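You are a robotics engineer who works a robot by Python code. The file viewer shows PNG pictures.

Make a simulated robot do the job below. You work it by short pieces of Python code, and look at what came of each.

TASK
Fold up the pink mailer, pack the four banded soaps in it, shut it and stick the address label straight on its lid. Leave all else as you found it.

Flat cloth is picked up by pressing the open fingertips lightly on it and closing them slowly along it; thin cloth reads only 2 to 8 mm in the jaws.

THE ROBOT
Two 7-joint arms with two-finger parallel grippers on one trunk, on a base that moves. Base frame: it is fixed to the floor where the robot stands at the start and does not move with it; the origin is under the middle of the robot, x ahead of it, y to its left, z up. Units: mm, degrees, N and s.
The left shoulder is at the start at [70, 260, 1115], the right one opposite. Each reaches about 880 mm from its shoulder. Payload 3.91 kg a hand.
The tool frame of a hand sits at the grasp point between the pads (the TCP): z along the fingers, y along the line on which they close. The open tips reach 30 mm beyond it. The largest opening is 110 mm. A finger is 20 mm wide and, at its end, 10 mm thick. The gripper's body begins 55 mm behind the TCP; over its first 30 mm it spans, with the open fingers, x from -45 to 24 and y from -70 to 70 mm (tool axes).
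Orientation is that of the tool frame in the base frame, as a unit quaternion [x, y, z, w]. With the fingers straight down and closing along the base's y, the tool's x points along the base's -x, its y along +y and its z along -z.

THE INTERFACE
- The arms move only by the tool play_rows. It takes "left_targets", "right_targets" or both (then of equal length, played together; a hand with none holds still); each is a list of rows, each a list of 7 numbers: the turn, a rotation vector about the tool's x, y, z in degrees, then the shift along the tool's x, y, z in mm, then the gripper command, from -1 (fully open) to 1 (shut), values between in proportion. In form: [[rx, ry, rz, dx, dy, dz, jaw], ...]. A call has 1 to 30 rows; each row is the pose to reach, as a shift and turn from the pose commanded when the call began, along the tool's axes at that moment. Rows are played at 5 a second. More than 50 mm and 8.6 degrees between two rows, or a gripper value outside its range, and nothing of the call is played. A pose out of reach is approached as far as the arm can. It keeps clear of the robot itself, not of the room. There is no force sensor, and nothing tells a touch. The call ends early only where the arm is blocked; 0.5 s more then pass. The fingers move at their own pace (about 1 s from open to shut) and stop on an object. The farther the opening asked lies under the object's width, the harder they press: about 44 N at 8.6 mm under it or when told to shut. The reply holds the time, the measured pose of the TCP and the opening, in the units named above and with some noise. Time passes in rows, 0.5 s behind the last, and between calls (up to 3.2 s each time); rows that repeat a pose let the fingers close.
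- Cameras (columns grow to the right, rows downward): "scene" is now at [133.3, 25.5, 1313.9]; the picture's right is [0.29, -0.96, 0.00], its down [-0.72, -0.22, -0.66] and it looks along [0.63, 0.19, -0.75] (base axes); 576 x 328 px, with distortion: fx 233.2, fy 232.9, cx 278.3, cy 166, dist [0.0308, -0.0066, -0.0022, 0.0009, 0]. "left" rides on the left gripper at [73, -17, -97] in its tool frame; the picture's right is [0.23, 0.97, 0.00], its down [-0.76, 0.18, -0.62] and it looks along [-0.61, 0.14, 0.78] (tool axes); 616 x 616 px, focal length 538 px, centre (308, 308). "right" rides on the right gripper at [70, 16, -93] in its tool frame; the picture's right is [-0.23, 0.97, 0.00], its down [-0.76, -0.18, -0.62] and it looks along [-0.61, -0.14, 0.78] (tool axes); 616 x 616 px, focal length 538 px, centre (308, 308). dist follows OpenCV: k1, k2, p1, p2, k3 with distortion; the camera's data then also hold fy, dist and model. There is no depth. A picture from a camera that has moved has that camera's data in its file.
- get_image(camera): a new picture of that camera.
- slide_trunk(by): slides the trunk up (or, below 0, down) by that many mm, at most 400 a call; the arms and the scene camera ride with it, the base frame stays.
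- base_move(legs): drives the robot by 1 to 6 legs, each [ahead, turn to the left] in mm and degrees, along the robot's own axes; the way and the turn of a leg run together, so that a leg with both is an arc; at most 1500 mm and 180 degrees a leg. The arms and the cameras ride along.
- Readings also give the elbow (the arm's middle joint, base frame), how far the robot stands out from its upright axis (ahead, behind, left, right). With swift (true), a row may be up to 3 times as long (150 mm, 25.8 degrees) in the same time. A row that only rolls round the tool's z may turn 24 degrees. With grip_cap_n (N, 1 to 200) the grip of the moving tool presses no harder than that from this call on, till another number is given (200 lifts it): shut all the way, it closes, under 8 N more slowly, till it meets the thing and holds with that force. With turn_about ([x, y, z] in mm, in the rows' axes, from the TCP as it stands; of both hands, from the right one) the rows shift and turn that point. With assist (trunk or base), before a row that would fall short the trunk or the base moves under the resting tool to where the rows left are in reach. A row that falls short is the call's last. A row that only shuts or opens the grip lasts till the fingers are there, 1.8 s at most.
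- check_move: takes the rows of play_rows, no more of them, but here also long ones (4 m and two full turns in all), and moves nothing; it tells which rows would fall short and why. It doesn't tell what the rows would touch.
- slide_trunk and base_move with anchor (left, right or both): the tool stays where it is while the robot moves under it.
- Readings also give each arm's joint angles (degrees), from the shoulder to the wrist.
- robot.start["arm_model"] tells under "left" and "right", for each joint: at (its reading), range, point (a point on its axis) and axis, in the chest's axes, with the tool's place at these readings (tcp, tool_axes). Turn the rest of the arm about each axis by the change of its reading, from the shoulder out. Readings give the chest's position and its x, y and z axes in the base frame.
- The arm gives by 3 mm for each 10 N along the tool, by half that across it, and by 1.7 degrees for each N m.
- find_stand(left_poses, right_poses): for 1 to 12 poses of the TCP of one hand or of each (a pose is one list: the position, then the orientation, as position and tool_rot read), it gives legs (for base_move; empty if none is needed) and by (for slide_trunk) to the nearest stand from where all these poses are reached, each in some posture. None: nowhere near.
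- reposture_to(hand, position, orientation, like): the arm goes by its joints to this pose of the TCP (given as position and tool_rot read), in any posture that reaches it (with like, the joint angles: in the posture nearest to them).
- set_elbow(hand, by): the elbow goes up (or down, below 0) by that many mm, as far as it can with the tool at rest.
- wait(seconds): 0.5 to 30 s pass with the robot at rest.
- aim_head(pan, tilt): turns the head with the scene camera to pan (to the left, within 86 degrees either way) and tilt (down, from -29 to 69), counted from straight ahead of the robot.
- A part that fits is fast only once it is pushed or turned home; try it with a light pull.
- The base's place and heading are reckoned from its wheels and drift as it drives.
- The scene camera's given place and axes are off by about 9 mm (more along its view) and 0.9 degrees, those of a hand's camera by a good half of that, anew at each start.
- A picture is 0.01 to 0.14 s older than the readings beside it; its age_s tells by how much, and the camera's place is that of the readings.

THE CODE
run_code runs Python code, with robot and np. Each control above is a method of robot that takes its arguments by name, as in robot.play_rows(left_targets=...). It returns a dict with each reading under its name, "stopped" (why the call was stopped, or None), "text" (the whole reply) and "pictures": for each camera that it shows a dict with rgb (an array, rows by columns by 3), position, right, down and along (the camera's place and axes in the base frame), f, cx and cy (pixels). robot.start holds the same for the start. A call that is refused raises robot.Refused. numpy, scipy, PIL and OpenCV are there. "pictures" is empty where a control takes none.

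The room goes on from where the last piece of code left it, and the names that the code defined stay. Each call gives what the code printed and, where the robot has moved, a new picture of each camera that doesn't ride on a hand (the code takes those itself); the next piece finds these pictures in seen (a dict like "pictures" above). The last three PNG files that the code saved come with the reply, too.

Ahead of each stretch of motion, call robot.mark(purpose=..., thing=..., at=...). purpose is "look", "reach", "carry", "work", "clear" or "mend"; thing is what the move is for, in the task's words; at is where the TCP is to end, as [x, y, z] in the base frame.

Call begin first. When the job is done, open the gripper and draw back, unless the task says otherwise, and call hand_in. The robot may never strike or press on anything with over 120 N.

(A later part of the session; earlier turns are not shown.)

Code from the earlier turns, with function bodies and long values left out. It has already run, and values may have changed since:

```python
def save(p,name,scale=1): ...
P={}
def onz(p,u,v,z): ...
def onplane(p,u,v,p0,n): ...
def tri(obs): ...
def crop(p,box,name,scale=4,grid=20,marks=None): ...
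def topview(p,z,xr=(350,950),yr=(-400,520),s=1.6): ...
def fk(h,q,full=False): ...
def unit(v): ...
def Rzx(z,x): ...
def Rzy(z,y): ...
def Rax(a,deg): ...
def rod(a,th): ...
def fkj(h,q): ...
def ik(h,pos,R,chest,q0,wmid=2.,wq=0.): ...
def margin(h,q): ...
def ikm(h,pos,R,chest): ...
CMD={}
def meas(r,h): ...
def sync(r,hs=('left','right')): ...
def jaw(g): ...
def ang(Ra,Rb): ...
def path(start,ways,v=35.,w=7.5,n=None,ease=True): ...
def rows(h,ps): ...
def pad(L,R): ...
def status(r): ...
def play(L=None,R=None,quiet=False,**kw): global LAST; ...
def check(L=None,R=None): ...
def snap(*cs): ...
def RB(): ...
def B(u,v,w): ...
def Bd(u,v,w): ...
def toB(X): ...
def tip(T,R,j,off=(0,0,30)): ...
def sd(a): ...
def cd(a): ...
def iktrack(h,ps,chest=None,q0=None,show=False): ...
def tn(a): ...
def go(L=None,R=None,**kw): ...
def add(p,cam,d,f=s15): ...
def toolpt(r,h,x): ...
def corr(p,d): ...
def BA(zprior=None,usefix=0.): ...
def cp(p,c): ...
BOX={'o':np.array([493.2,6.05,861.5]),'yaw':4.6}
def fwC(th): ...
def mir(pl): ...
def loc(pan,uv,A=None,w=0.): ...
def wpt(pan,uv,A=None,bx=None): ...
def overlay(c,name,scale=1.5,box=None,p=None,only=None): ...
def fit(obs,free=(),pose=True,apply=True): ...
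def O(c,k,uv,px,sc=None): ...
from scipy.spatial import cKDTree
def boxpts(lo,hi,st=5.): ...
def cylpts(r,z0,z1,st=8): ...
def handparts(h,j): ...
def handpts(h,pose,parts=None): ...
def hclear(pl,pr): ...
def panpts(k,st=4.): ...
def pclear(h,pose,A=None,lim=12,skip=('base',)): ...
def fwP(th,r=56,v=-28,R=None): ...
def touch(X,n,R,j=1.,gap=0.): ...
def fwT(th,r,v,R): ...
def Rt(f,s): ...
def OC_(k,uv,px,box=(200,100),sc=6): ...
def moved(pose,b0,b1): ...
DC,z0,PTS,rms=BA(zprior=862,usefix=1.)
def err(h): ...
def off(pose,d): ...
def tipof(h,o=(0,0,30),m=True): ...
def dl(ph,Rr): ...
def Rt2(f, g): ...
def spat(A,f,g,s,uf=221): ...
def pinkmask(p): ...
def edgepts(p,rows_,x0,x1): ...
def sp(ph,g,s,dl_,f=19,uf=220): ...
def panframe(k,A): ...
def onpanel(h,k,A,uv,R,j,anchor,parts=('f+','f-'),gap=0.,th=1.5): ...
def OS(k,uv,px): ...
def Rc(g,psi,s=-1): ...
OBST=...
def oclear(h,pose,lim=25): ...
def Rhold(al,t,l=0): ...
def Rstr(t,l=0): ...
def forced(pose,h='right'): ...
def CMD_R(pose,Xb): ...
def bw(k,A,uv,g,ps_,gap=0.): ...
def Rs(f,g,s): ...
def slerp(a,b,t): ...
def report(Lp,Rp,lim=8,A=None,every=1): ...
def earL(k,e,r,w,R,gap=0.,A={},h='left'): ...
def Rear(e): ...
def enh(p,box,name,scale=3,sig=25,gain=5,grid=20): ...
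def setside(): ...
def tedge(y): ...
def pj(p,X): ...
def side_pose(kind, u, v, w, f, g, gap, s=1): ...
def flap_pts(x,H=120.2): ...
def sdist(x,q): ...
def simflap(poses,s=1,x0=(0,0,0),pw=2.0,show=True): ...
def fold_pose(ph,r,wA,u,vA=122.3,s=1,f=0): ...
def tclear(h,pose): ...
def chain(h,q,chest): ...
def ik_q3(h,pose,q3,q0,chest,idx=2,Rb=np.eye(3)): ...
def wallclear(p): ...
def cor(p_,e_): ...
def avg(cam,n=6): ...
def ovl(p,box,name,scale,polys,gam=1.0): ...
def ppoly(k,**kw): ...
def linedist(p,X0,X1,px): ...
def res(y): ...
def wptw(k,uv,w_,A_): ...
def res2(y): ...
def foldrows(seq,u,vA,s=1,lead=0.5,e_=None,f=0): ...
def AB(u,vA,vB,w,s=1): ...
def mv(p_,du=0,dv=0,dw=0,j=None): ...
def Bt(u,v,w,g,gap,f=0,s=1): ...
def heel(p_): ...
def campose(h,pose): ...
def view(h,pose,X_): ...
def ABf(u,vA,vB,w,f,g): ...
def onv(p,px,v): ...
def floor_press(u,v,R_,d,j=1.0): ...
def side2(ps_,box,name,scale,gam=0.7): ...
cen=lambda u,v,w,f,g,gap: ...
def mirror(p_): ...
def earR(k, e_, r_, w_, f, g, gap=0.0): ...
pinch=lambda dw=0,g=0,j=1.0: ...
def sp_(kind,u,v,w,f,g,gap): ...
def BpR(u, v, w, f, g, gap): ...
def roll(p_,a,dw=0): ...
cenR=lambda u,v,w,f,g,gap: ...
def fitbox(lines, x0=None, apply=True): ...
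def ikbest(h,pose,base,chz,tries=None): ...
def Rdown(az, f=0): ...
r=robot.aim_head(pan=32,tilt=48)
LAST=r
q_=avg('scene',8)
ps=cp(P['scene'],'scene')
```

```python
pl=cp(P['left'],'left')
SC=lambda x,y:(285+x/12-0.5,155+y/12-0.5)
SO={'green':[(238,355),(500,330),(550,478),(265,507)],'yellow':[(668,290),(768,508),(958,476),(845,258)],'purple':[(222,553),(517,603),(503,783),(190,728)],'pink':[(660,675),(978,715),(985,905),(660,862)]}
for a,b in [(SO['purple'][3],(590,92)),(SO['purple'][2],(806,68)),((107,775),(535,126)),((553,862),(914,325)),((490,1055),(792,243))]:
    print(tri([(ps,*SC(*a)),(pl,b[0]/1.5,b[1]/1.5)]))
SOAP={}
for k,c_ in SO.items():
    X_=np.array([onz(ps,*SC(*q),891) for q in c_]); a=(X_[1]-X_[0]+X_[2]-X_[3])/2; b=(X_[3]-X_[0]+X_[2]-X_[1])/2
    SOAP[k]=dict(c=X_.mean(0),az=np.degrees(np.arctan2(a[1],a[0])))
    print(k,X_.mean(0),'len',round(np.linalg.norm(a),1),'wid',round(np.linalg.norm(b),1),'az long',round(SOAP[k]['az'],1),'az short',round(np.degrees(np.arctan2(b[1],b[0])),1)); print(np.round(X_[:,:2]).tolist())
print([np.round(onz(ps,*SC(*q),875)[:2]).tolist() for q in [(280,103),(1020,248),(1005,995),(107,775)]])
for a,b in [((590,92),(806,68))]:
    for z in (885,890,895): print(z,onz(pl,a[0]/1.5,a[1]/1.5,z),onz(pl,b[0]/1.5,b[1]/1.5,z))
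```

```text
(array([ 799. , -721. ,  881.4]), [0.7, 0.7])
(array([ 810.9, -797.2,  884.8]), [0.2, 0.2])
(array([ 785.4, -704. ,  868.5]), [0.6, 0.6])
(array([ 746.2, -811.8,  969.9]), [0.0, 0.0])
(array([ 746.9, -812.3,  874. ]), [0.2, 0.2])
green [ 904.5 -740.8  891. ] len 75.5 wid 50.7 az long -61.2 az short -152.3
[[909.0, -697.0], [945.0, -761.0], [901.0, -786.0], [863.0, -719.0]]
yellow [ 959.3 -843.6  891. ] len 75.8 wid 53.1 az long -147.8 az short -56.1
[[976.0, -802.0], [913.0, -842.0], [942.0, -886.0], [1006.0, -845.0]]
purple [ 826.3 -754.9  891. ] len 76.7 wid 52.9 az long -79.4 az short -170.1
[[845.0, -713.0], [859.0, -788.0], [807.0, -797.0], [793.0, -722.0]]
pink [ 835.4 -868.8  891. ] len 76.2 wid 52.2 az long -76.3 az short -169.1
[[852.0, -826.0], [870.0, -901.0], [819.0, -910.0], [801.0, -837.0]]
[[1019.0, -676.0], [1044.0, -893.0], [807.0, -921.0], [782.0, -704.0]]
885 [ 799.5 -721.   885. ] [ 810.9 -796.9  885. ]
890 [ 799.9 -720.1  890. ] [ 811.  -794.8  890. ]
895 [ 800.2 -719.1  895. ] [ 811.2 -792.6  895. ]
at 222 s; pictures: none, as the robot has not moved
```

```python
snap('left','scene')
save(P['left'],'l.png',1.5); save(P['scene'],'s.png',2)
print(LAST['text'])
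```

```text
time: 221.8
left_position: [763.1, -669.5, 1091.4]
left_tool_rot: [0.993, -0.087, 0.085, 0.005]
left_finger_gap: 80.1
left_joint angles: [114.2, 32.3, -114.4, 134.3, -69.7, -2.5, 8.8]
left_elbow: [752.5, -443.2, 1437.1]
right_position: [715.9, -1221.1, 1120.3]
right_tool_rot: [0.981, -0.086, 0.172, 0.014]
right_finger_gap: 29.5
right_joint angles: [118.9, 51.9, -116.9, 129.8, -71.0, -8.2, -14.7]
right_elbow: [503.4, -1394.7, 1423.5]
trunk travel left (down, up): [-823.0, 117.0]
robot x, y, heading: [299.8, -811.6, -10.0]
stands out: [535.0, 284.0, 514.0, 617.0]
chest position: [301.7, -811.6, 1313.1]
chest axes: [[0.9849, -0.173, -0.0001], [0.173, 0.9849, 0.0001], [0.0001, -0.0002, 1.0]]
head pan, tilt: [32.1, 48.0]
at 222 s; pictures: l.png, s.png
```

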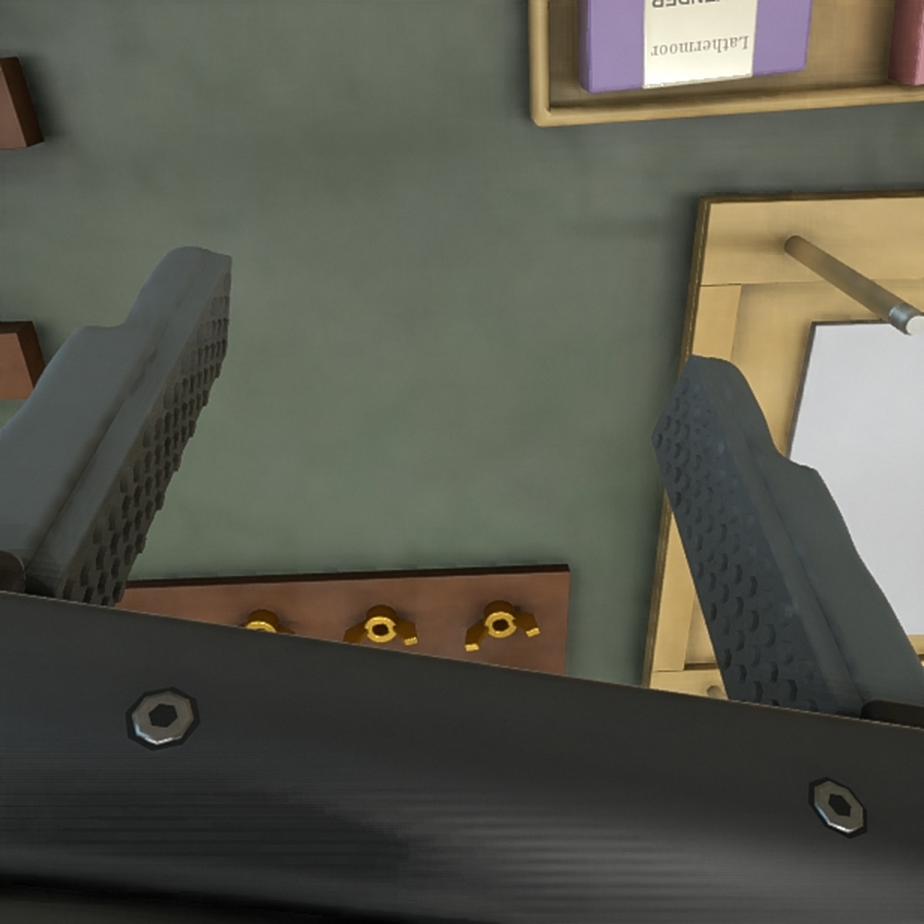

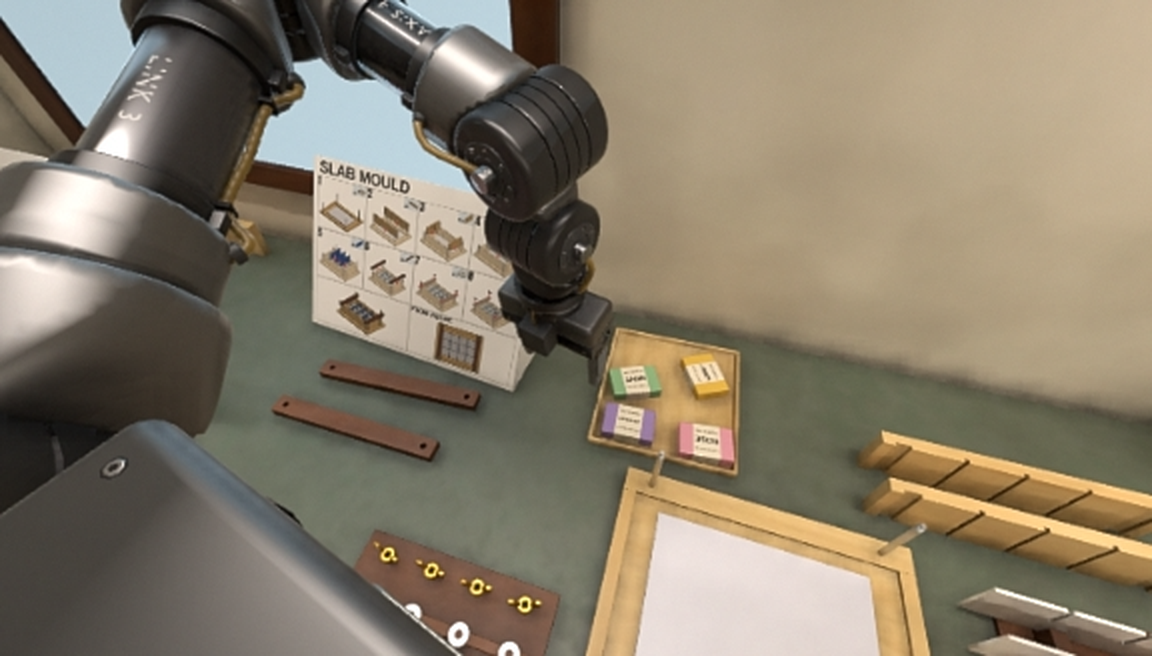

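```python
print(DC); print(np.array(robot.start['arm_model']['left']['range']))
ps=avg('scene',8); pl=avg('left',4)
crop(ps,(285,155,385,245),'s.png',10,10)
crop(pl,(340,0,616,100),'l.png',4,20)
```

```text
{'left': array([ 0.6, -2.3,  2.3, -0. , -0. ,  0. ]), 'right': array([ -1.9,  -3.4, -14.9,   0. ,  -0.4,   0.2]), 'scene': array([13.3,  1.1,  4.3,  0. , -0.3,  0.2])}
[[ -66.  170.]
 [ -23.  147.]
 [-147.  147.]
 [   2.  144.]
 [ -84.   84.]
 [-115.  115.]
 [-172.  172.]]
at 222 s; pictures: s.png, l.png
```

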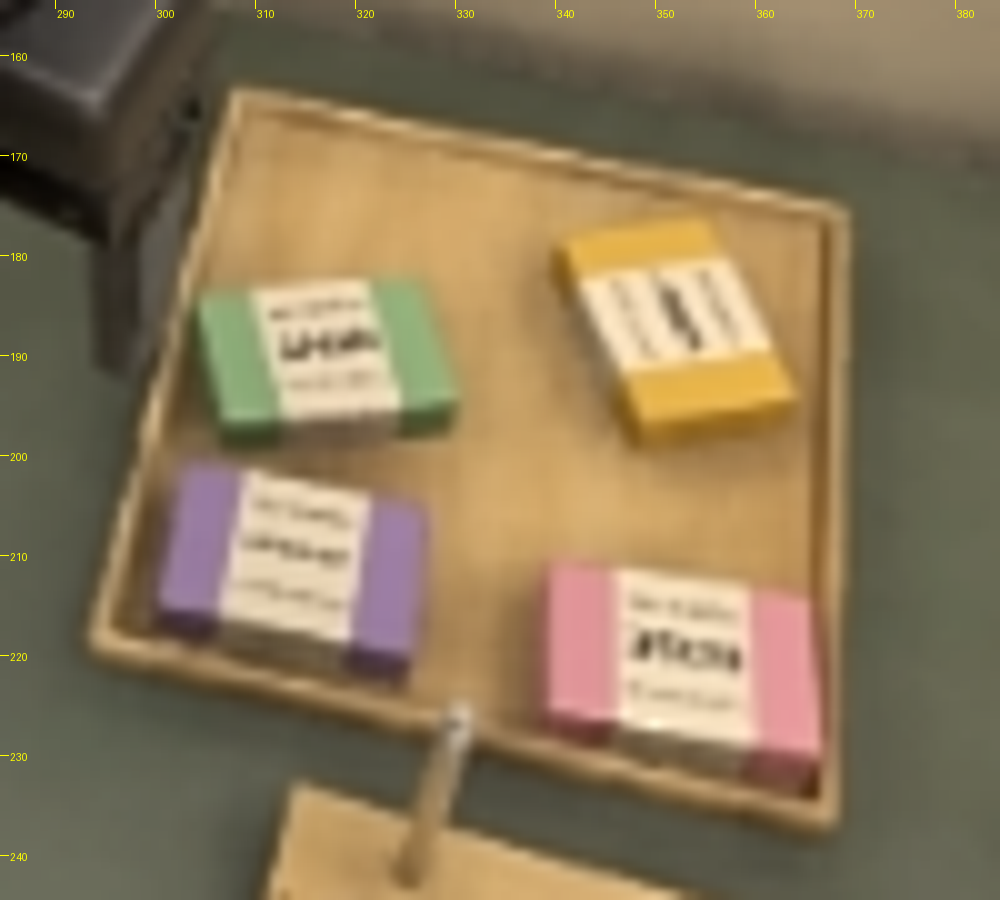

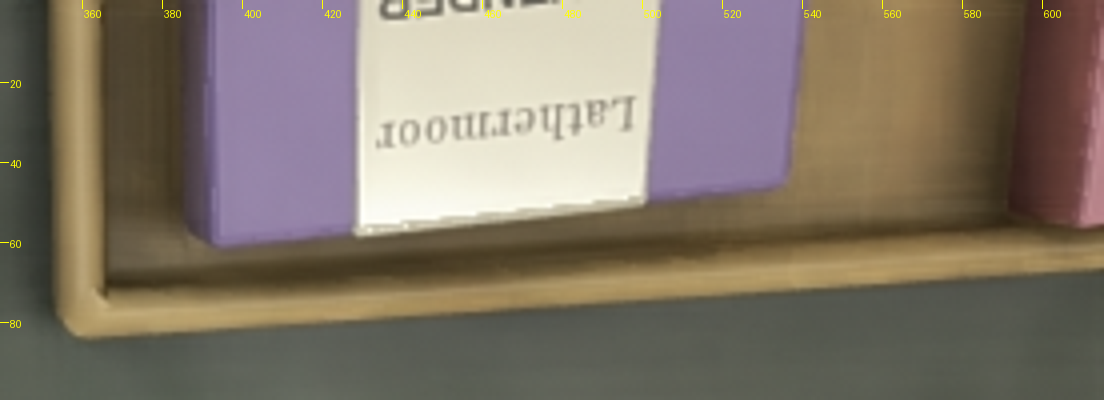

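```python
ps_=cp(ps,'scene'); pl_=cp(pl,'left')
def px(x,y,x0=285,y0=155,s=10): return (x0+x/s-.5,y0+y/s-.5)
cs={'green':[(197,292),(420,277),(461,401),(220,424)],'yellow':[(556,238),(706,217),(798,398),(637,421)],'purple':[(178,460),(428,500),(412,655),(156,608)],'pink':[(547,558),(810,594),(823,756),(549,717)]}
def rect(X):
    X=np.array(X); c=X.mean(0); a=(X[1]-X[0]+X[2]-X[3])/2; b=(X[3]-X[0]+X[2]-X[1])/2
    if np.linalg.norm(a)<np.linalg.norm(b): a,b=b,a
    az1=np.degrees(np.arctan2(a[1],a[0])); az2=np.degrees(np.arctan2(b[1],b[0]))
    return c,round(np.linalg.norm(a),1),round(np.linalg.norm(b),1),round(az1,1),round(az2,1)
for k,v in cs.items():
    X=[onz(ps_,*px(*q),885) for q in v]; print(k,rect(X)); print(np.round(X)[:,:2].tolist())
print([onz(pl_,*px(*q,340,0,4),885) for q in[(215,247),(790,185),(803,0),(213,0)]])
print('tray',[onz(ps_,*px(*q),871) for q in[(234,90),(848,207),(836,825),(91,637)]])
print('tray L',[onz(pl_,*px(*q,340,0,4),871) for q in[(60,330),(105,297),(1100,268),(1100,228)]])
for nm,c,az,f in(('purple',(831,-756,903),11,0),('pink',(840,-870,903),14,0),('green',(910,-742,900),29,18),('yellow',(965,-845,900),-58,18)):
    print(nm,ikbest('left',(np.array(c,float),Rdown(az,f),0),(301,-811.6,-10),1313))
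for u,v,f in((-32,48,0),(-32,-48,0),(32,48,18),(32,-48,18)):
    Rm=Rax([0,0,1],8); c=np.array([514,-6,862])+Rm@np.array([u,v,38])
    print(u,v,c,ikbest('left',(c,Rdown(8,f),0),(301,-811.6,-10),1313),ikbest('left',(c+[0,0,100],Rdown(8,f),0),(301,-811.6,-10),1313))
```

```text
green (array([ 909. , -740.5,  885. ]), np.float64(77.3), np.float64(52.3), np.float64(-62.4), np.float64(-152.6))
[[915.0, -695.0], [949.0, -762.0], [905.0, -787.0], [867.0, -718.0]]
yellow (array([ 964.6, -843.8,  885. ]), np.float64(76.6), np.float64(53.7), np.float64(-148.4), np.float64(-58.3))
[[983.0, -801.0], [1011.0, -847.0], [946.0, -887.0], [918.0, -841.0]]
purple (array([ 829.5, -753.1,  885. ]), np.float64(77.4), np.float64(54.6), np.float64(-79.4), np.float64(-169.8))
[[849.0, -710.0], [864.0, -787.0], [809.0, -796.0], [796.0, -720.0]]
pink (array([ 839.5, -868.8,  885. ]), np.float64(77.1), np.float64(53.6), np.float64(-77.0), np.float64(-167.7))
[[857.0, -825.0], [874.0, -901.0], [822.0, -912.0], [805.0, -837.0]]
[array([ 799.6, -720.9,  885. ]), array([ 810.6, -796.8,  885. ]), array([ 831.8, -792.9,  885. ]), array([ 828. , -717.1,  885. ])]
tray [array([1021. , -675.8,  871. ]), array([1047.2, -892.7,  871. ]), array([ 810.3, -920.8,  871. ]), array([ 786.9, -703.3,  871. ])]
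tray L [array([ 786.9, -702.9,  871. ]), array([ 791.5, -708.8,  871. ]), array([ 801.8, -850.2,  871. ]), array([ 806.9, -848.4,  871. ])]
purple (20, array([  86.,   17., -115.,   91.,  -64.,   -4.,    5.]))
pink (19, array([  85.,   -1., -115.,   72.,  -65.,    3.,    8.]))
green (15, array([  84.,   12., -115.,   80.,  -69.,  -18.,   18.]))
yellow (31, array([  83.,    8., -115.,   59.,  -46.,    4.,  -82.]))
-32 48 [475.6  37.1 900. ] (46, array([-15.,  91., -95.,  48.,  26.,  40., -55.])) (25, array([-41., 100., -95.,  51.,  58.,  33., -33.]))
-32 -48 [489. -58. 900.] (44, array([  3., 103., -95.,  82.,   2.,  21., -72.])) (30, array([ 12., 117., -95.,  91.,  -9.,  26., -78.]))
32 48 [539.  46. 900.] (32, array([-21.,  84., -95.,  34.,  52.,  29., -35.])) (15, array([-41.,  96., -95.,  42.,  69.,  18., -24.]))
32 -48 [552.4 -49.1 900. ] (47, array([ -4., 100., -95.,  79.,  27.,  14., -64.])) (33, array([-11., 114., -95.,  88.,  35.,  17., -60.]))
at 222 s; pictures: none, as the robot has not moved
```

```python
OBST_old={k:v.copy() for k,v in OBST.items()}
OBST={k:v+np.array([3,-21,0.]) for k,v in OBST_old.items()}
def rodpts(x,y,z1): return np.array([[x+4*cd(a),y+4*sd(a),z] for a in(0,90,180,270) for z in np.arange(860,z1+1,5)])
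OBST['rod1']=rodpts(746,-812,990); OBST['rod2']=rodpts(768,-1098,990)
OT={k:cKDTree(v) for k,v in OBST.items()}
BOX_old=dict(BOX); BOX={'o':np.array([514.,-6,862]),'yaw':8.0}
SOAP={'purple':dict(c=np.array([831.,-754.5,885]),az=-80.5),'pink':dict(c=np.array([841.,-870,885]),az=-77.5),'green':dict(c=np.array([910.5,-741.5,885]),az=-62.5),'yellow':dict(c=np.array([966.,-845,885]),az=-148.4)}
def soap_pose(k,ztip,f,gap,back=0):
    s=SOAP[k]; R=Rdown(s['az']+90,f); T=np.array([s['c'][0],s['c'][1],ztip])-R[:,2]*back
    return tip(T,R,jaw(gap))
pre=soap_pose('purple',925,0,96)
print(oclear('left',soap_pose('purple',871,0,96),45))
Lp=path(CMD['left'],[(np.array([815,-735,1020.]),slerp(CMD['left'][1],pre[1],.75),jaw(96)),pre],v=40)
print(len(Lp),[oclear('left',p,30) for p in Lp])
robot.mark(purpose='reach',thing='purple soap',at=[float(x) for x in soap_pose('purple',871,0,96)[0]])
r=go(Lp)
pl=cp(avg('left',3),'left')
def soap_poly(k,z=885):
    s=SOAP[k]; a=np.array([cd(s['az']),sd(s['az']),0]); b=np.array([-a[1],a[0],0]); c=np.array([s['c'][0],s['c'][1],z])
    return [c+38.5*i*a+26.7*j*b for i,j in((-1,-1),(1,-1),(1,1),(-1,1))]
ovl(pl,(0,0,616,616),'l.png',2,[(soap_poly(k),(0,255,255)) for k in('purple',)])
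```

```text
{'body/rod1': 44.4}
7 [{}, {}, {}, {}, {}, {}, {}]
every row is in reach
left at [ 829.1 -754.7  956.2] err [-1.9 -0.2  1.2] aerr 0.5 gap 95.3 q [  95.   17. -118.   98.  -63.    1.    9.]
right at [  715.9 -1221.1  1120.4] err [0.  0.  0.1] aerr 0.0 gap 29.5 q [ 119.   52. -117.  130.  -71.   -8.  -15.]
chest [300.7, -810.8, 1311.8] t 223.8 stopped None
at 224 s; pictures: scene, l.png
```

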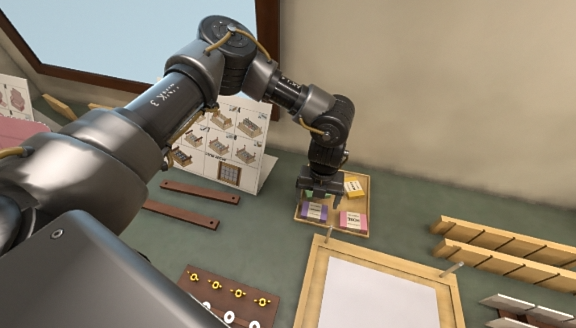

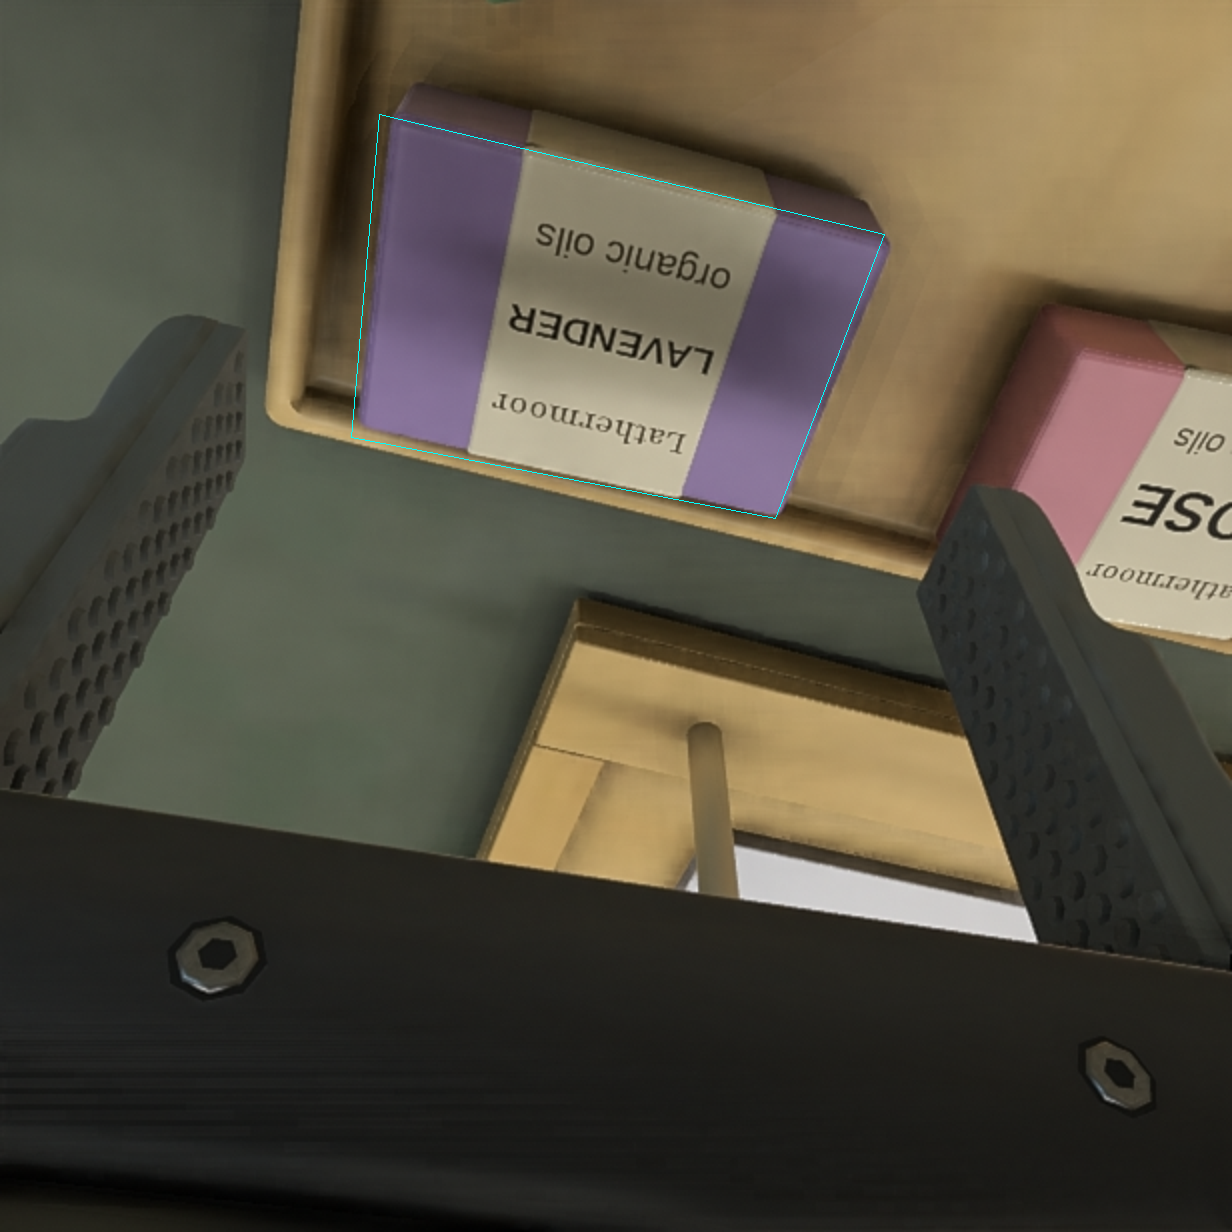

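```python
h2=lambda x,y:(x/2-.25,y/2-.25)
print('band corner',tri([(pl_,*px(357,234,340,0,4)),(pl,*h2(468,451))]), tri([(pl_,*px(648,203,340,0,4)),(pl,*h2(683,496))]))
print('rim inner corner',tri([(pl_,*px(107,299,340,0,4)),(pl,*h2(298,405))]))
# floor height: band's edge on the far side face
for z in(885,887):
    T=onz(pl,*h2(527,146),z); print(T,[ (zz,np.round(np.array(pj(pl,[T[0],T[1],zz]))*2)) for zz in(860,863,866,869)])
print([onz(pl,*h2(*q),885) for q in[(392,120),(890,243),(779,516),(360,425)]])
print('pink',[onz(pl,*h2(*q),885) for q in[(1078,346),(1186,368)]])
```

```text
band corner (array([ 801.8, -740.5,  882.5]), [0.1, 0.1]) (array([ 807.4, -779.7,  882. ]), [0.4, 0.4])
rim inner corner (array([ 791. , -709.5,  868.7]), [0.0, 0.0])
[ 855.  -733.2  885. ] [(860, array([536., 102.])), (863, array([535., 107.])), (866, array([534., 112.])), (869, array([533., 117.]))]
[ 855.5 -733.1  887. ] [(860, array([536.,  99.])), (863, array([535., 103.])), (866, array([534., 108.])), (869, array([533., 113.]))]
[array([ 851. , -714.1,  885. ]), array([ 862.8, -789.6,  885. ]), array([ 811.7, -797.2,  885. ]), array([ 801.1, -721.8,  885. ])]
pink [array([ 859.8, -827.1,  885. ]), array([ 863.4, -846.3,  885. ])]
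at 224 s; pictures: none, as the robot has not moved
```

```python
SOAP['purple']=dict(c=np.array([831.,-755.7,884]),az=-81.4)
g=soap_pose('purple',871.7,0,92); g=cor(g,np.array([-1.8,-.2,1.2]))
Lp=path(CMD['left'],[g],v=25)
robot.mark(purpose='reach',thing='purple soap',at=[float(x) for x in g[0]])
r=go(Lp+[(g[0],g[1],jaw(70))]*2)
def box_pose(u,v,wtip,f,gap): return tip(B(u,v,wtip),Rdown(BOX['yaw'],f),jaw(gap))
def arc_way(f,gap,z=1010): 
    return [(np.array([x,y,z]),Rdown(8,f),jaw(gap)) for x,y in((790,-600),(715,-420),(595,-280),(515,-160))]
hov=box_pose(-32,48,100,0,70)
C=CMD['left']
Lc=path(C,[(C[0]+[0,0,35],C[1],C[2]),(np.array([822,-715,985.]),C[1],C[2])]+arc_way(0,70)+[hov],v=42)
print(len(Lc)); print([(i,oclear('left',p,35),pclear('left',p,lim=30)) for i,p in enumerate(Lc) if oclear('left',p,35) or pclear('left',p,lim=30)])
check(Lc)
snap('left'); save(P['left'],'l.png')
```

```text
every row is in reach
left at [ 831.5 -756.1  903.8] err [-1.3 -0.6  3.3] aerr 0.1 gap 77.0 q [  89.   15. -120.   92.  -60.   -2.    5.]
right at [  715.1 -1220.3  1121.6] err [-0.8  0.8  1.3] aerr 0.0 gap 29.5 q [ 119.   52. -117.  130.  -71.   -8.  -15.]
chest [301.2, -811.4, 1310.4] t 225.6 stopped None
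27
[]
every row is in reach
at 226 s; pictures: scene, l.png
```

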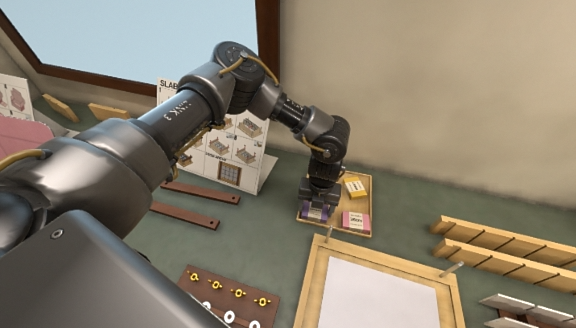

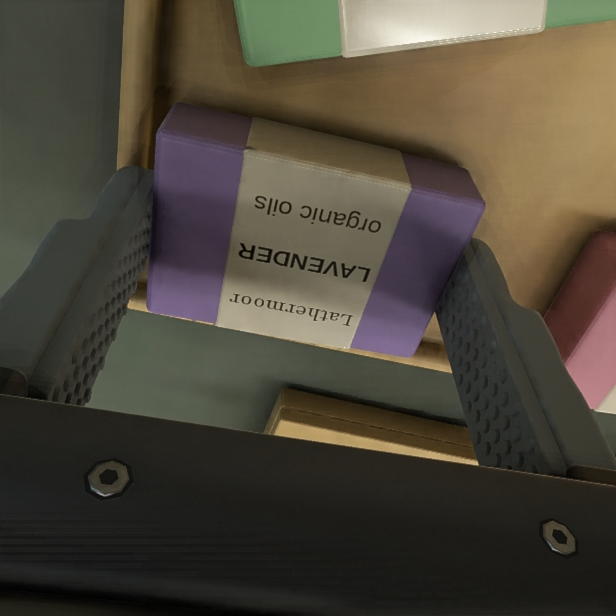

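```python
r0=robot.get_image(camera='left'); print(r0.get('left_finger_gap'),r0.get('left_position'))
zpick=meas(LAST,'left')[0][2]
robot.mark(purpose='carry',thing='purple soap',at=[float(x) for x in box_pose(-32,48,9,0,70)[0]])
r=go(Lc)
pl=cp(avg('left',3),'left'); overlay('left','l.png',2,p=pl)
```

```text
None None
every row is in reach
left at [476.9  38.9 991.2] err [ 1.3  1.8 -0.8] aerr 0.3 gap 77.0 q [  61.  106. -110.   50.  -54.   35. -117.]
right at [  715.6 -1220.4  1121.5] err [-0.3  0.7  1.2] aerr 0.0 gap 29.5 q [ 120.   52. -117.  130.  -71.   -8.  -15.]
chest [301.3, -811.7, 1310.3] t 232.3 stopped None
at 232 s; pictures: scene, l.png
```

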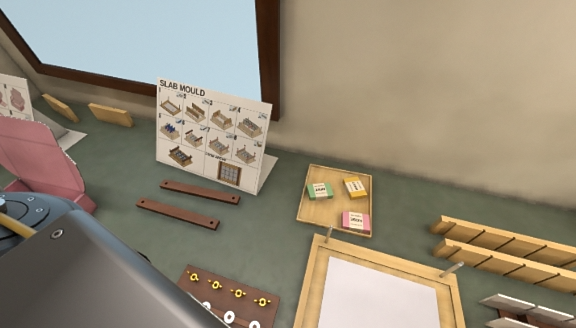

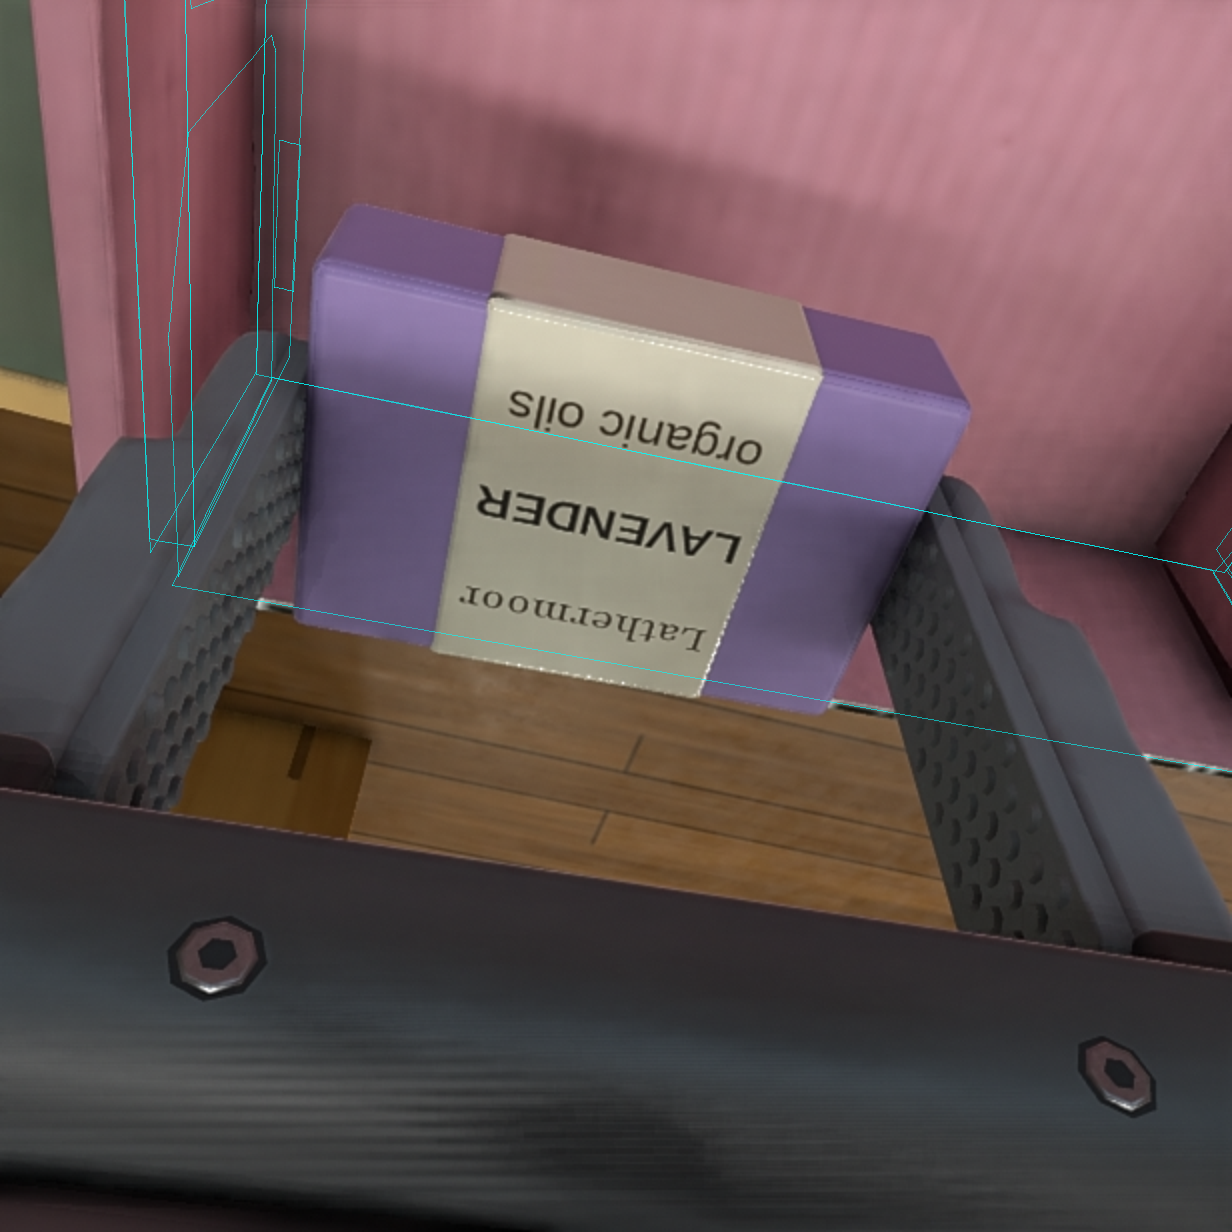

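```python
H2=lambda L_:[h2(*q) for q in L_]
lines=[(pl,((-70,111.6,0),(70,111.6,0)),H2([(254,20),(252,290)])),
(pl,((-70,121,69.4),(70,121,69.4)),H2([(34,10),(66,390)])),
(pl,((-70,-111.6,0),(70,-111.6,0)),H2([(1160,540),(1228,428)])),
(pl,((-75.7,-100,0),(-75.7,100,0)),H2([(1012,519),(1150,544)])),
(pl,((-82.6,-100,69.2),(-82.6,100,69.2)),H2([(262,604),(835,705),(1228,771)]))]
fitbox(lines); overlay('left','l.png',2,p=pl)
p_,R_=meas(LAST,'left'); zt=884-zpick+p_[2]
X=[onz(pl,*h2(*q),zt) for q in[(314,262),(972,408),(828,714),(296,620)]]; print(rect(X),p_, R_.T@(np.mean(X,0)-p_))
```

```text
[509.7   5.6   8.7] [ 0.8  0.9  1.2 -2.8  1.  -0.9  2.5  3.4  0.2 -2.7 -3. ]
(array([478.7,  40.2, 971.4]), np.float64(76.2), np.float64(50.6), np.float64(-82.1), np.float64(-171.3)) [476.9  38.9 991.2] [ 2.1 -1.1 19.8]
at 232 s; pictures: l.png
```

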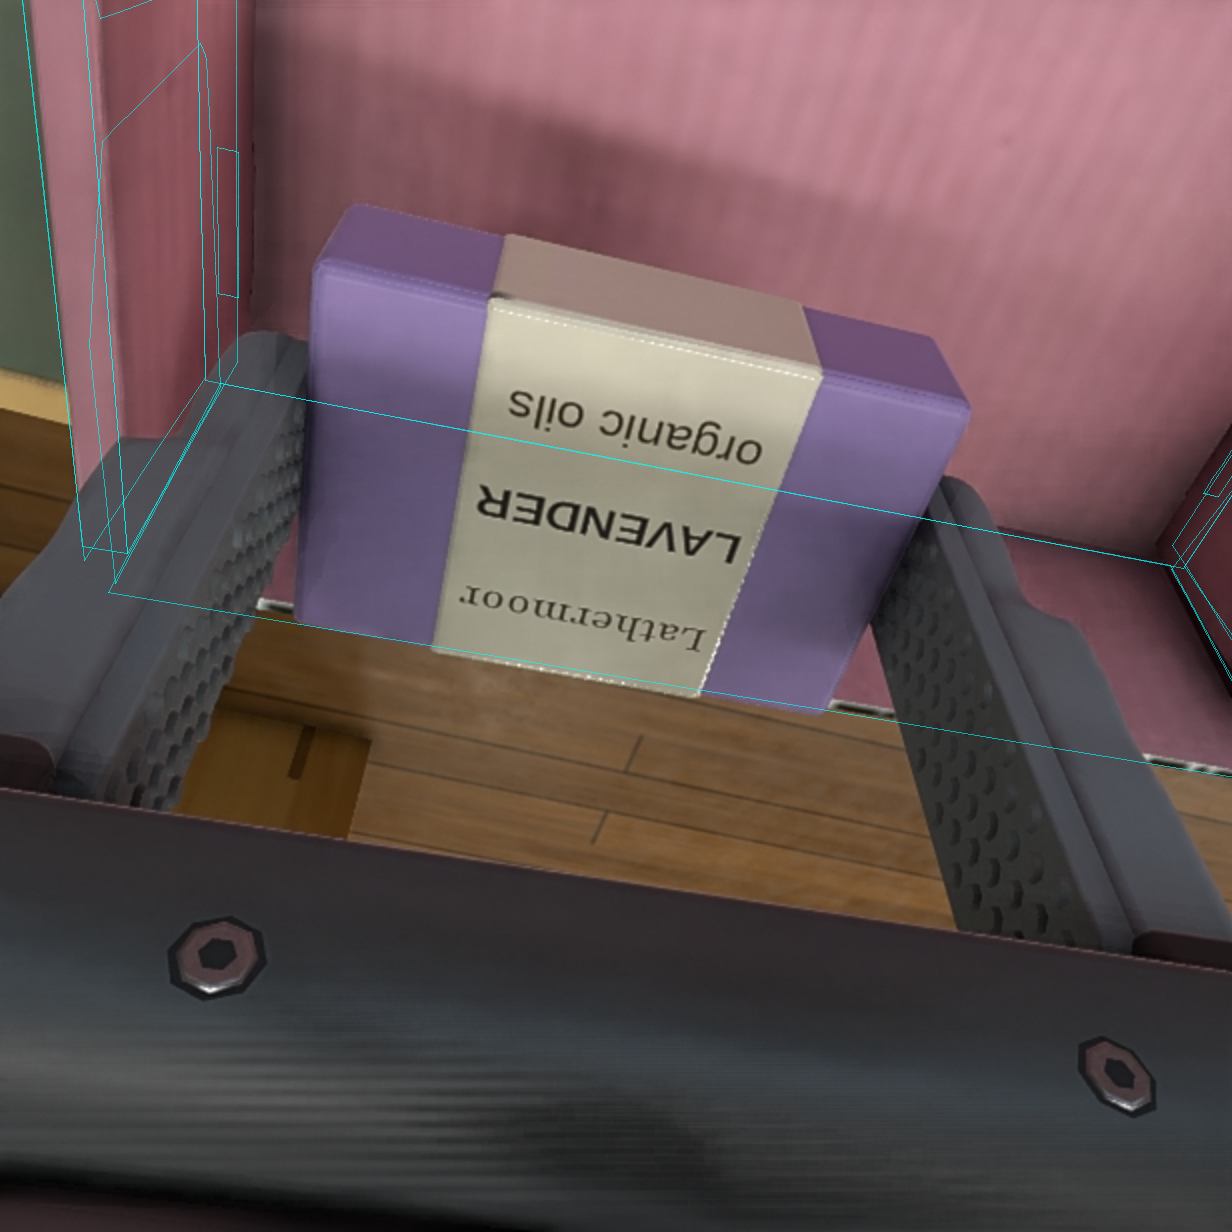

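```python
e=np.array([1.3,1.8,-.8])
plc=cor(box_pose(-33,47,9.3,0,70),e); mid=cor(box_pose(-33,47,78,0,70),e)
print(pclear('left',box_pose(-33,47,9.3,0,85),lim=10))
Lp=path(CMD['left'],[mid,plc],v=24)
robot.mark(purpose='carry',thing='purple soap',at=[float(x) for x in plc[0]])
r=go(Lp)
pl=cp(avg('left',2),'left'); save(pl,'l.png',1.5); print(toB(meas(LAST,'left')[0]))
```

```text
{'f-/tL': 7.4, 'f-/iL': 8.6}
every row is in reach
left at [470.2  45.6 902.3] err [1.5 0.4 0.2] aerr 0.2 gap 77.0 q [-29.  89. -84.  43.  31.  42. -50.]
right at [  716.3 -1221.1  1120.1] err [ 0.4  0.  -0.2] aerr 0.0 gap 29.5 q [ 119.   52. -118.  130.  -71.   -8.  -15.]
chest [301.3, -812.5, 1312.6] t 236.7 stopped None
[-33.   45.5  40.3]
at 237 s; pictures: scene, l.png
```

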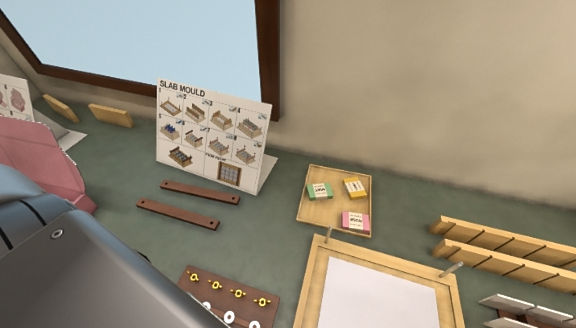

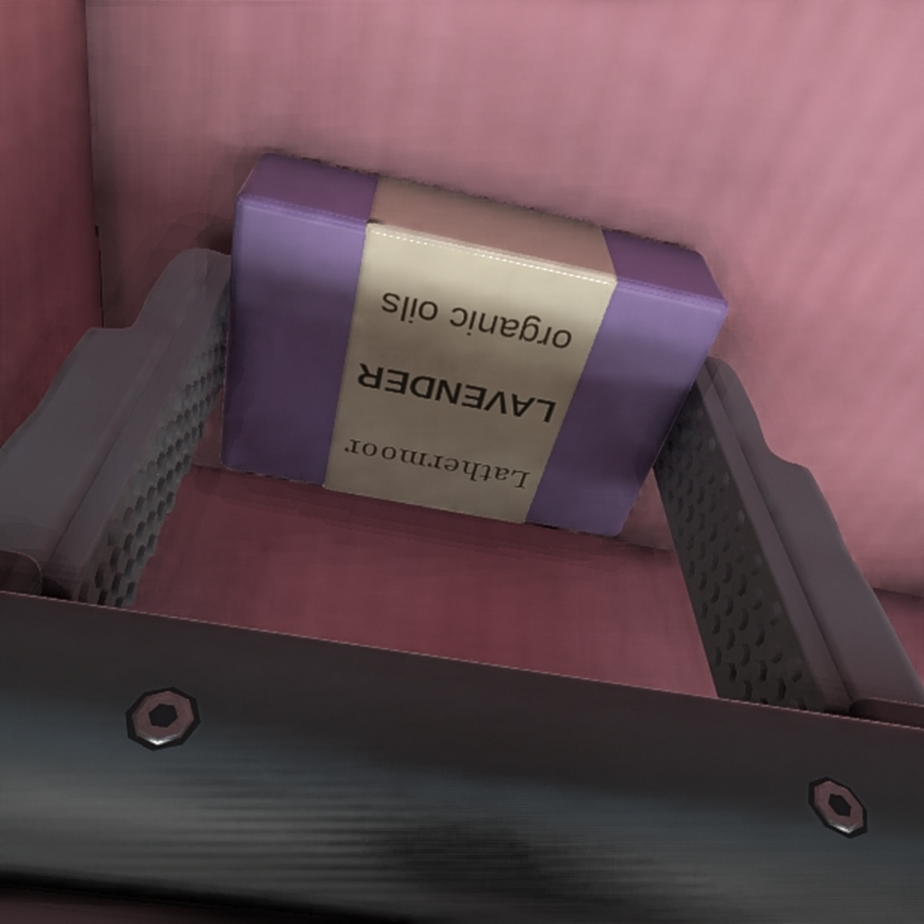

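```python
print(LAST['left_elbow'],LAST['stands out'])
pts,_=chain('left',np.array(LAST['left_joint angles']),[0,0,0]); Rb=Rax([0,0,1],-10); print((pts@Rb.T+np.array(LAST['chest position'])).round())
C=CMD['left']
pre=cor(soap_pose('pink',925,0,94),np.array([-1.8,-.2,1.2]))
up=(C[0]+[0,0,72],C[1],jaw(85))
back=[(w[0],w[1],jaw(g_)) for w,g_ in zip(arc_way(0,85,1015)[::-1],(85,85,85,85))]
Lb=path((C[0],C[1],jaw(85)),[up,(C[0]+Bd(0,-35,100),C[1],jaw(85))]+back+[(np.array([835,-760,1015.]),pre[1],jaw(85)),(np.array([843,-850,995.]),pre[1],jaw(85)),pre],v=44)
print(len(Lb)); print([(i,oclear('left',p,35),pclear('left',p,lim=7)) for i,p in enumerate(Lb) if oclear('left',p,35) or pclear('left',p,lim=7)])
r=check(Lb); print(r['text'])
```

```text
[466.9, -192.6, 1281.0] [534.0, 284.0, 937.0, 617.0]
[[ 403. -640. 1313.]
 [ 415. -569. 1313.]
 [ 434. -457. 1311.]
 [ 466. -194. 1278.]
 [ 445.    1. 1150.]
 [ 472.   45. 1092.]
 [ 472.   45. 1037.]
 [ 472.   45.  902.]]
30
[]
left hand would fall short: row 23, 24, 25, 26, 27, 28, 29, 30 (row 23: joint 1, 2 at its end (1 is at the shoulder); short by 38.0 mm and 1.0 degrees; another posture of the arm reaches the last pose; with assist the robot looks for a place from which the rows are in reach)
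left hand would fall short: row 23, 24, 25, 26, 27, 28, 29, 30 (row 23: joint 1, 2 at its end (1 is at the shoulder); short by 38.0 mm and 1.0 degrees; another posture of the arm reaches the last pose; with assist the robot looks for a place from which the rows are in reach)
at 237 s; pictures: scene
```

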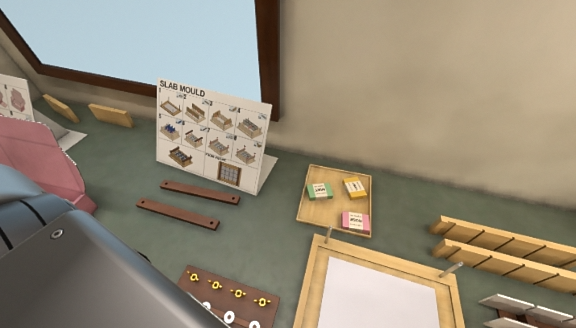

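```python
def qcheck(L):
    n=len(L); idx=np.unique(np.linspace(0,n-1,min(n,30)).round().astype(int))
    t=robot.check_move(left_targets=rows('left',[L[i] for i in idx]))['text']; return t[:150]
C=CMD['left']; J=jaw(85)
def ret(ways):
    return path((C[0],C[1],J),[up]+[(np.array(p,float),Rdown(az,f),J) for p,az,f in ways]+[(np.array([835,-760,1015.]),pre[1],J),(np.array([843,-850,995.]),pre[1],J),pre],v=44)
var={
'natural yaw':[((480,10,1000),15,0),((515,-160,1015),50,0),((595,-280,1015),45,0),((715,-420,1015),30,0),((790,-600,1015),15,0)],
'neg yaw':[((480,10,1000),0,0),((515,-160,1015),-20,0),((595,-280,1015),-20,0),((715,-420,1015),-10,0),((790,-600,1015),5,0)],
'low':[((480,10,980),8,0),((515,-160,975),8,0),((595,-280,965),8,0),((715,-420,965),8,0),((790,-600,1000),8,0)],
'high':[((480,10,1030),8,0),((515,-160,1100),8,0),((620,-260,1100),8,0),((735,-420,1080),8,0),((790,-600,1050),8,0)],
'lean':[((480,10,1000),8,8),((515,-160,1015),8,25),((595,-280,1015),8,25),((715,-420,1015),8,15),((790,-600,1015),8,5)],
'leanback':[((475,10,1000),8,-8),((490,-160,1015),8,-20),((580,-290,1015),8,-25),((700,-420,1015),8,-15),((790,-600,1015),8,-5)],
'near':[((450,10,1000),8,0),((420,-160,1015),8,0),((520,-270,1015),8,0),((700,-420,1015),8,0),((790,-600,1015),8,0)],
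}
for k,w in var.items(): print(k,qcheck(ret(w)))
```

```text
natural yaw left hand would fall short: row 23, 24, 25, 26, 27, 28, 29, 30 (row 23: joint 1, 2 at its end (1 is at the shoulder); short by 42.0 mm and 1.0 degrees
neg yaw left hand would fall short: row 23, 24, 25, 26, 27, 28, 29, 30 (row 23: joint 1, 2 at its end (1 is at the shoulder); short by 37.0 mm and 2.0 degrees
low left hand would fall short: row 22, 23, 24, 25, 26, 27, 28, 29, 30 (row 22: joint 1, 2 at its end (1 is at the shoulder); short by 11.0 mm and 0.0 deg
high left hand would fall short: row 23, 24, 25, 26, 27, 28, 29, 30 (row 23: joint 1, 2 at its end (1 is at the shoulder); short by 22.0 mm and 1.0 degrees
lean left hand would fall short: row 23, 24, 25, 26, 27, 28, 29, 30 (row 23: joint 1, 2 at its end (1 is at the shoulder); short by 39.0 mm and 2.0 degrees
leanback left hand would fall short: row 23, 24, 25, 26, 27, 28, 29, 30 (row 23: joint 1, 2 at its end (1 is at the shoulder); short by 37.0 mm and 2.0 degrees
near left hand would fall short: row 23, 24, 25, 26, 27, 28, 29, 30 (row 23: joint 1, 2 at its end (1 is at the shoulder); short by 44.0 mm and 1.0 degrees
at 237 s; pictures: scene
```

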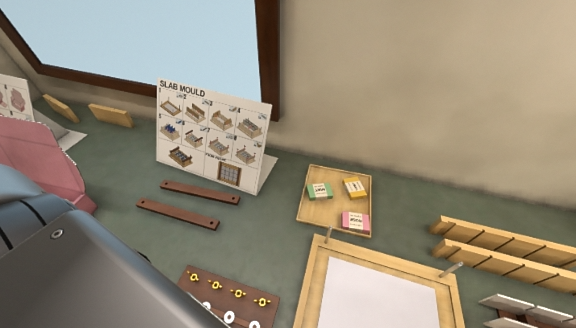

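```python
Rb=Rax([0,0,1],-10); ch=np.array(LAST['chest position'],float)
def fkw(q,Rb=Rb,ch=ch,h='left'):
    pts,Rt=chain(h,np.array(q,float),[0,0,0]); return pts@Rb.T+ch, Rb@Rt
def sweep(pose,q0,vals):
    q=np.array(q0,float)
    for a in vals:
        q[0]=a; q,c=ik_q3('left',pose,a,q,ch,idx=0,Rb=Rb); print(np.round(q),round(c,2),fkw(q)[0][3].round())
print('hover'); sweep(hov,[-41,100,-95,51,58,33,-33],range(-40,131,20))
print('arc 1'); sweep(arc_way(0,85,1015)[3],[0,120,-95,110,-10,20,-80],range(0,151,20))
```

```text
hover
[-40. 100. -94.  51.  56.  33. -34.] 0.0 [ 500. -199. 1339.]
[ -20.  102. -101.   56.   41.   39.  -46.] 0.0 [ 492. -200. 1360.]
[   0.  105. -104.   61.   19.   43.  -63.] 0.0 [ 473. -199. 1379.]
[  20.  107. -106.   62.   -7.   43.  -81.] 0.0 [ 445. -197. 1384.]
[  40.  107. -107.   59.  -32.   41.  -99.] 0.0 [ 420. -193. 1370.]
[  60.  107. -110.   52.  -53.   35. -116.] 0.0 [ 406. -190. 1344.]
[  80.  106. -112.   43.  -69.   25. -131.] 0.0 [ 405. -189. 1314.]
[ 100.  105. -113.   31.  -81.   10. -145.] 0.0 [ 415. -190. 1289.]
[ 120.  103. -105.   14.  -87.  -15. -160.] 0.0 [ 435. -191. 1277.]
arc 1
[  0. 124. -84. 113.  -5.  11. -70.] 0.0 [ 476. -245. 1502.]
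[ 20. 123. -87. 113. -23.  10. -74.] 0.0 [ 413. -230. 1485.]
[ 40. 123. -90. 112. -41.   8. -79.] 0.0 [ 360. -219. 1451.]
[ 60. 123. -93. 111. -58.   5. -83.] 0.0 [ 319. -212. 1402.]
[ 80. 124. -96. 109. -75.   1. -86.] 0.0 [ 294. -210. 1342.]
[100. 125. -98. 107. -92.  -5. -89.] 0.0 [ 288. -213. 1276.]
[ 120.  126.  -98.  105. -110.  -13.  -90.] 0.0 [ 304. -221. 1209.]
[ 140.  128.  -98.  102. -129.  -21.  -88.] 0.0 [ 342. -233. 1151.]
at 237 s; pictures: none, as the robot has not moved
```

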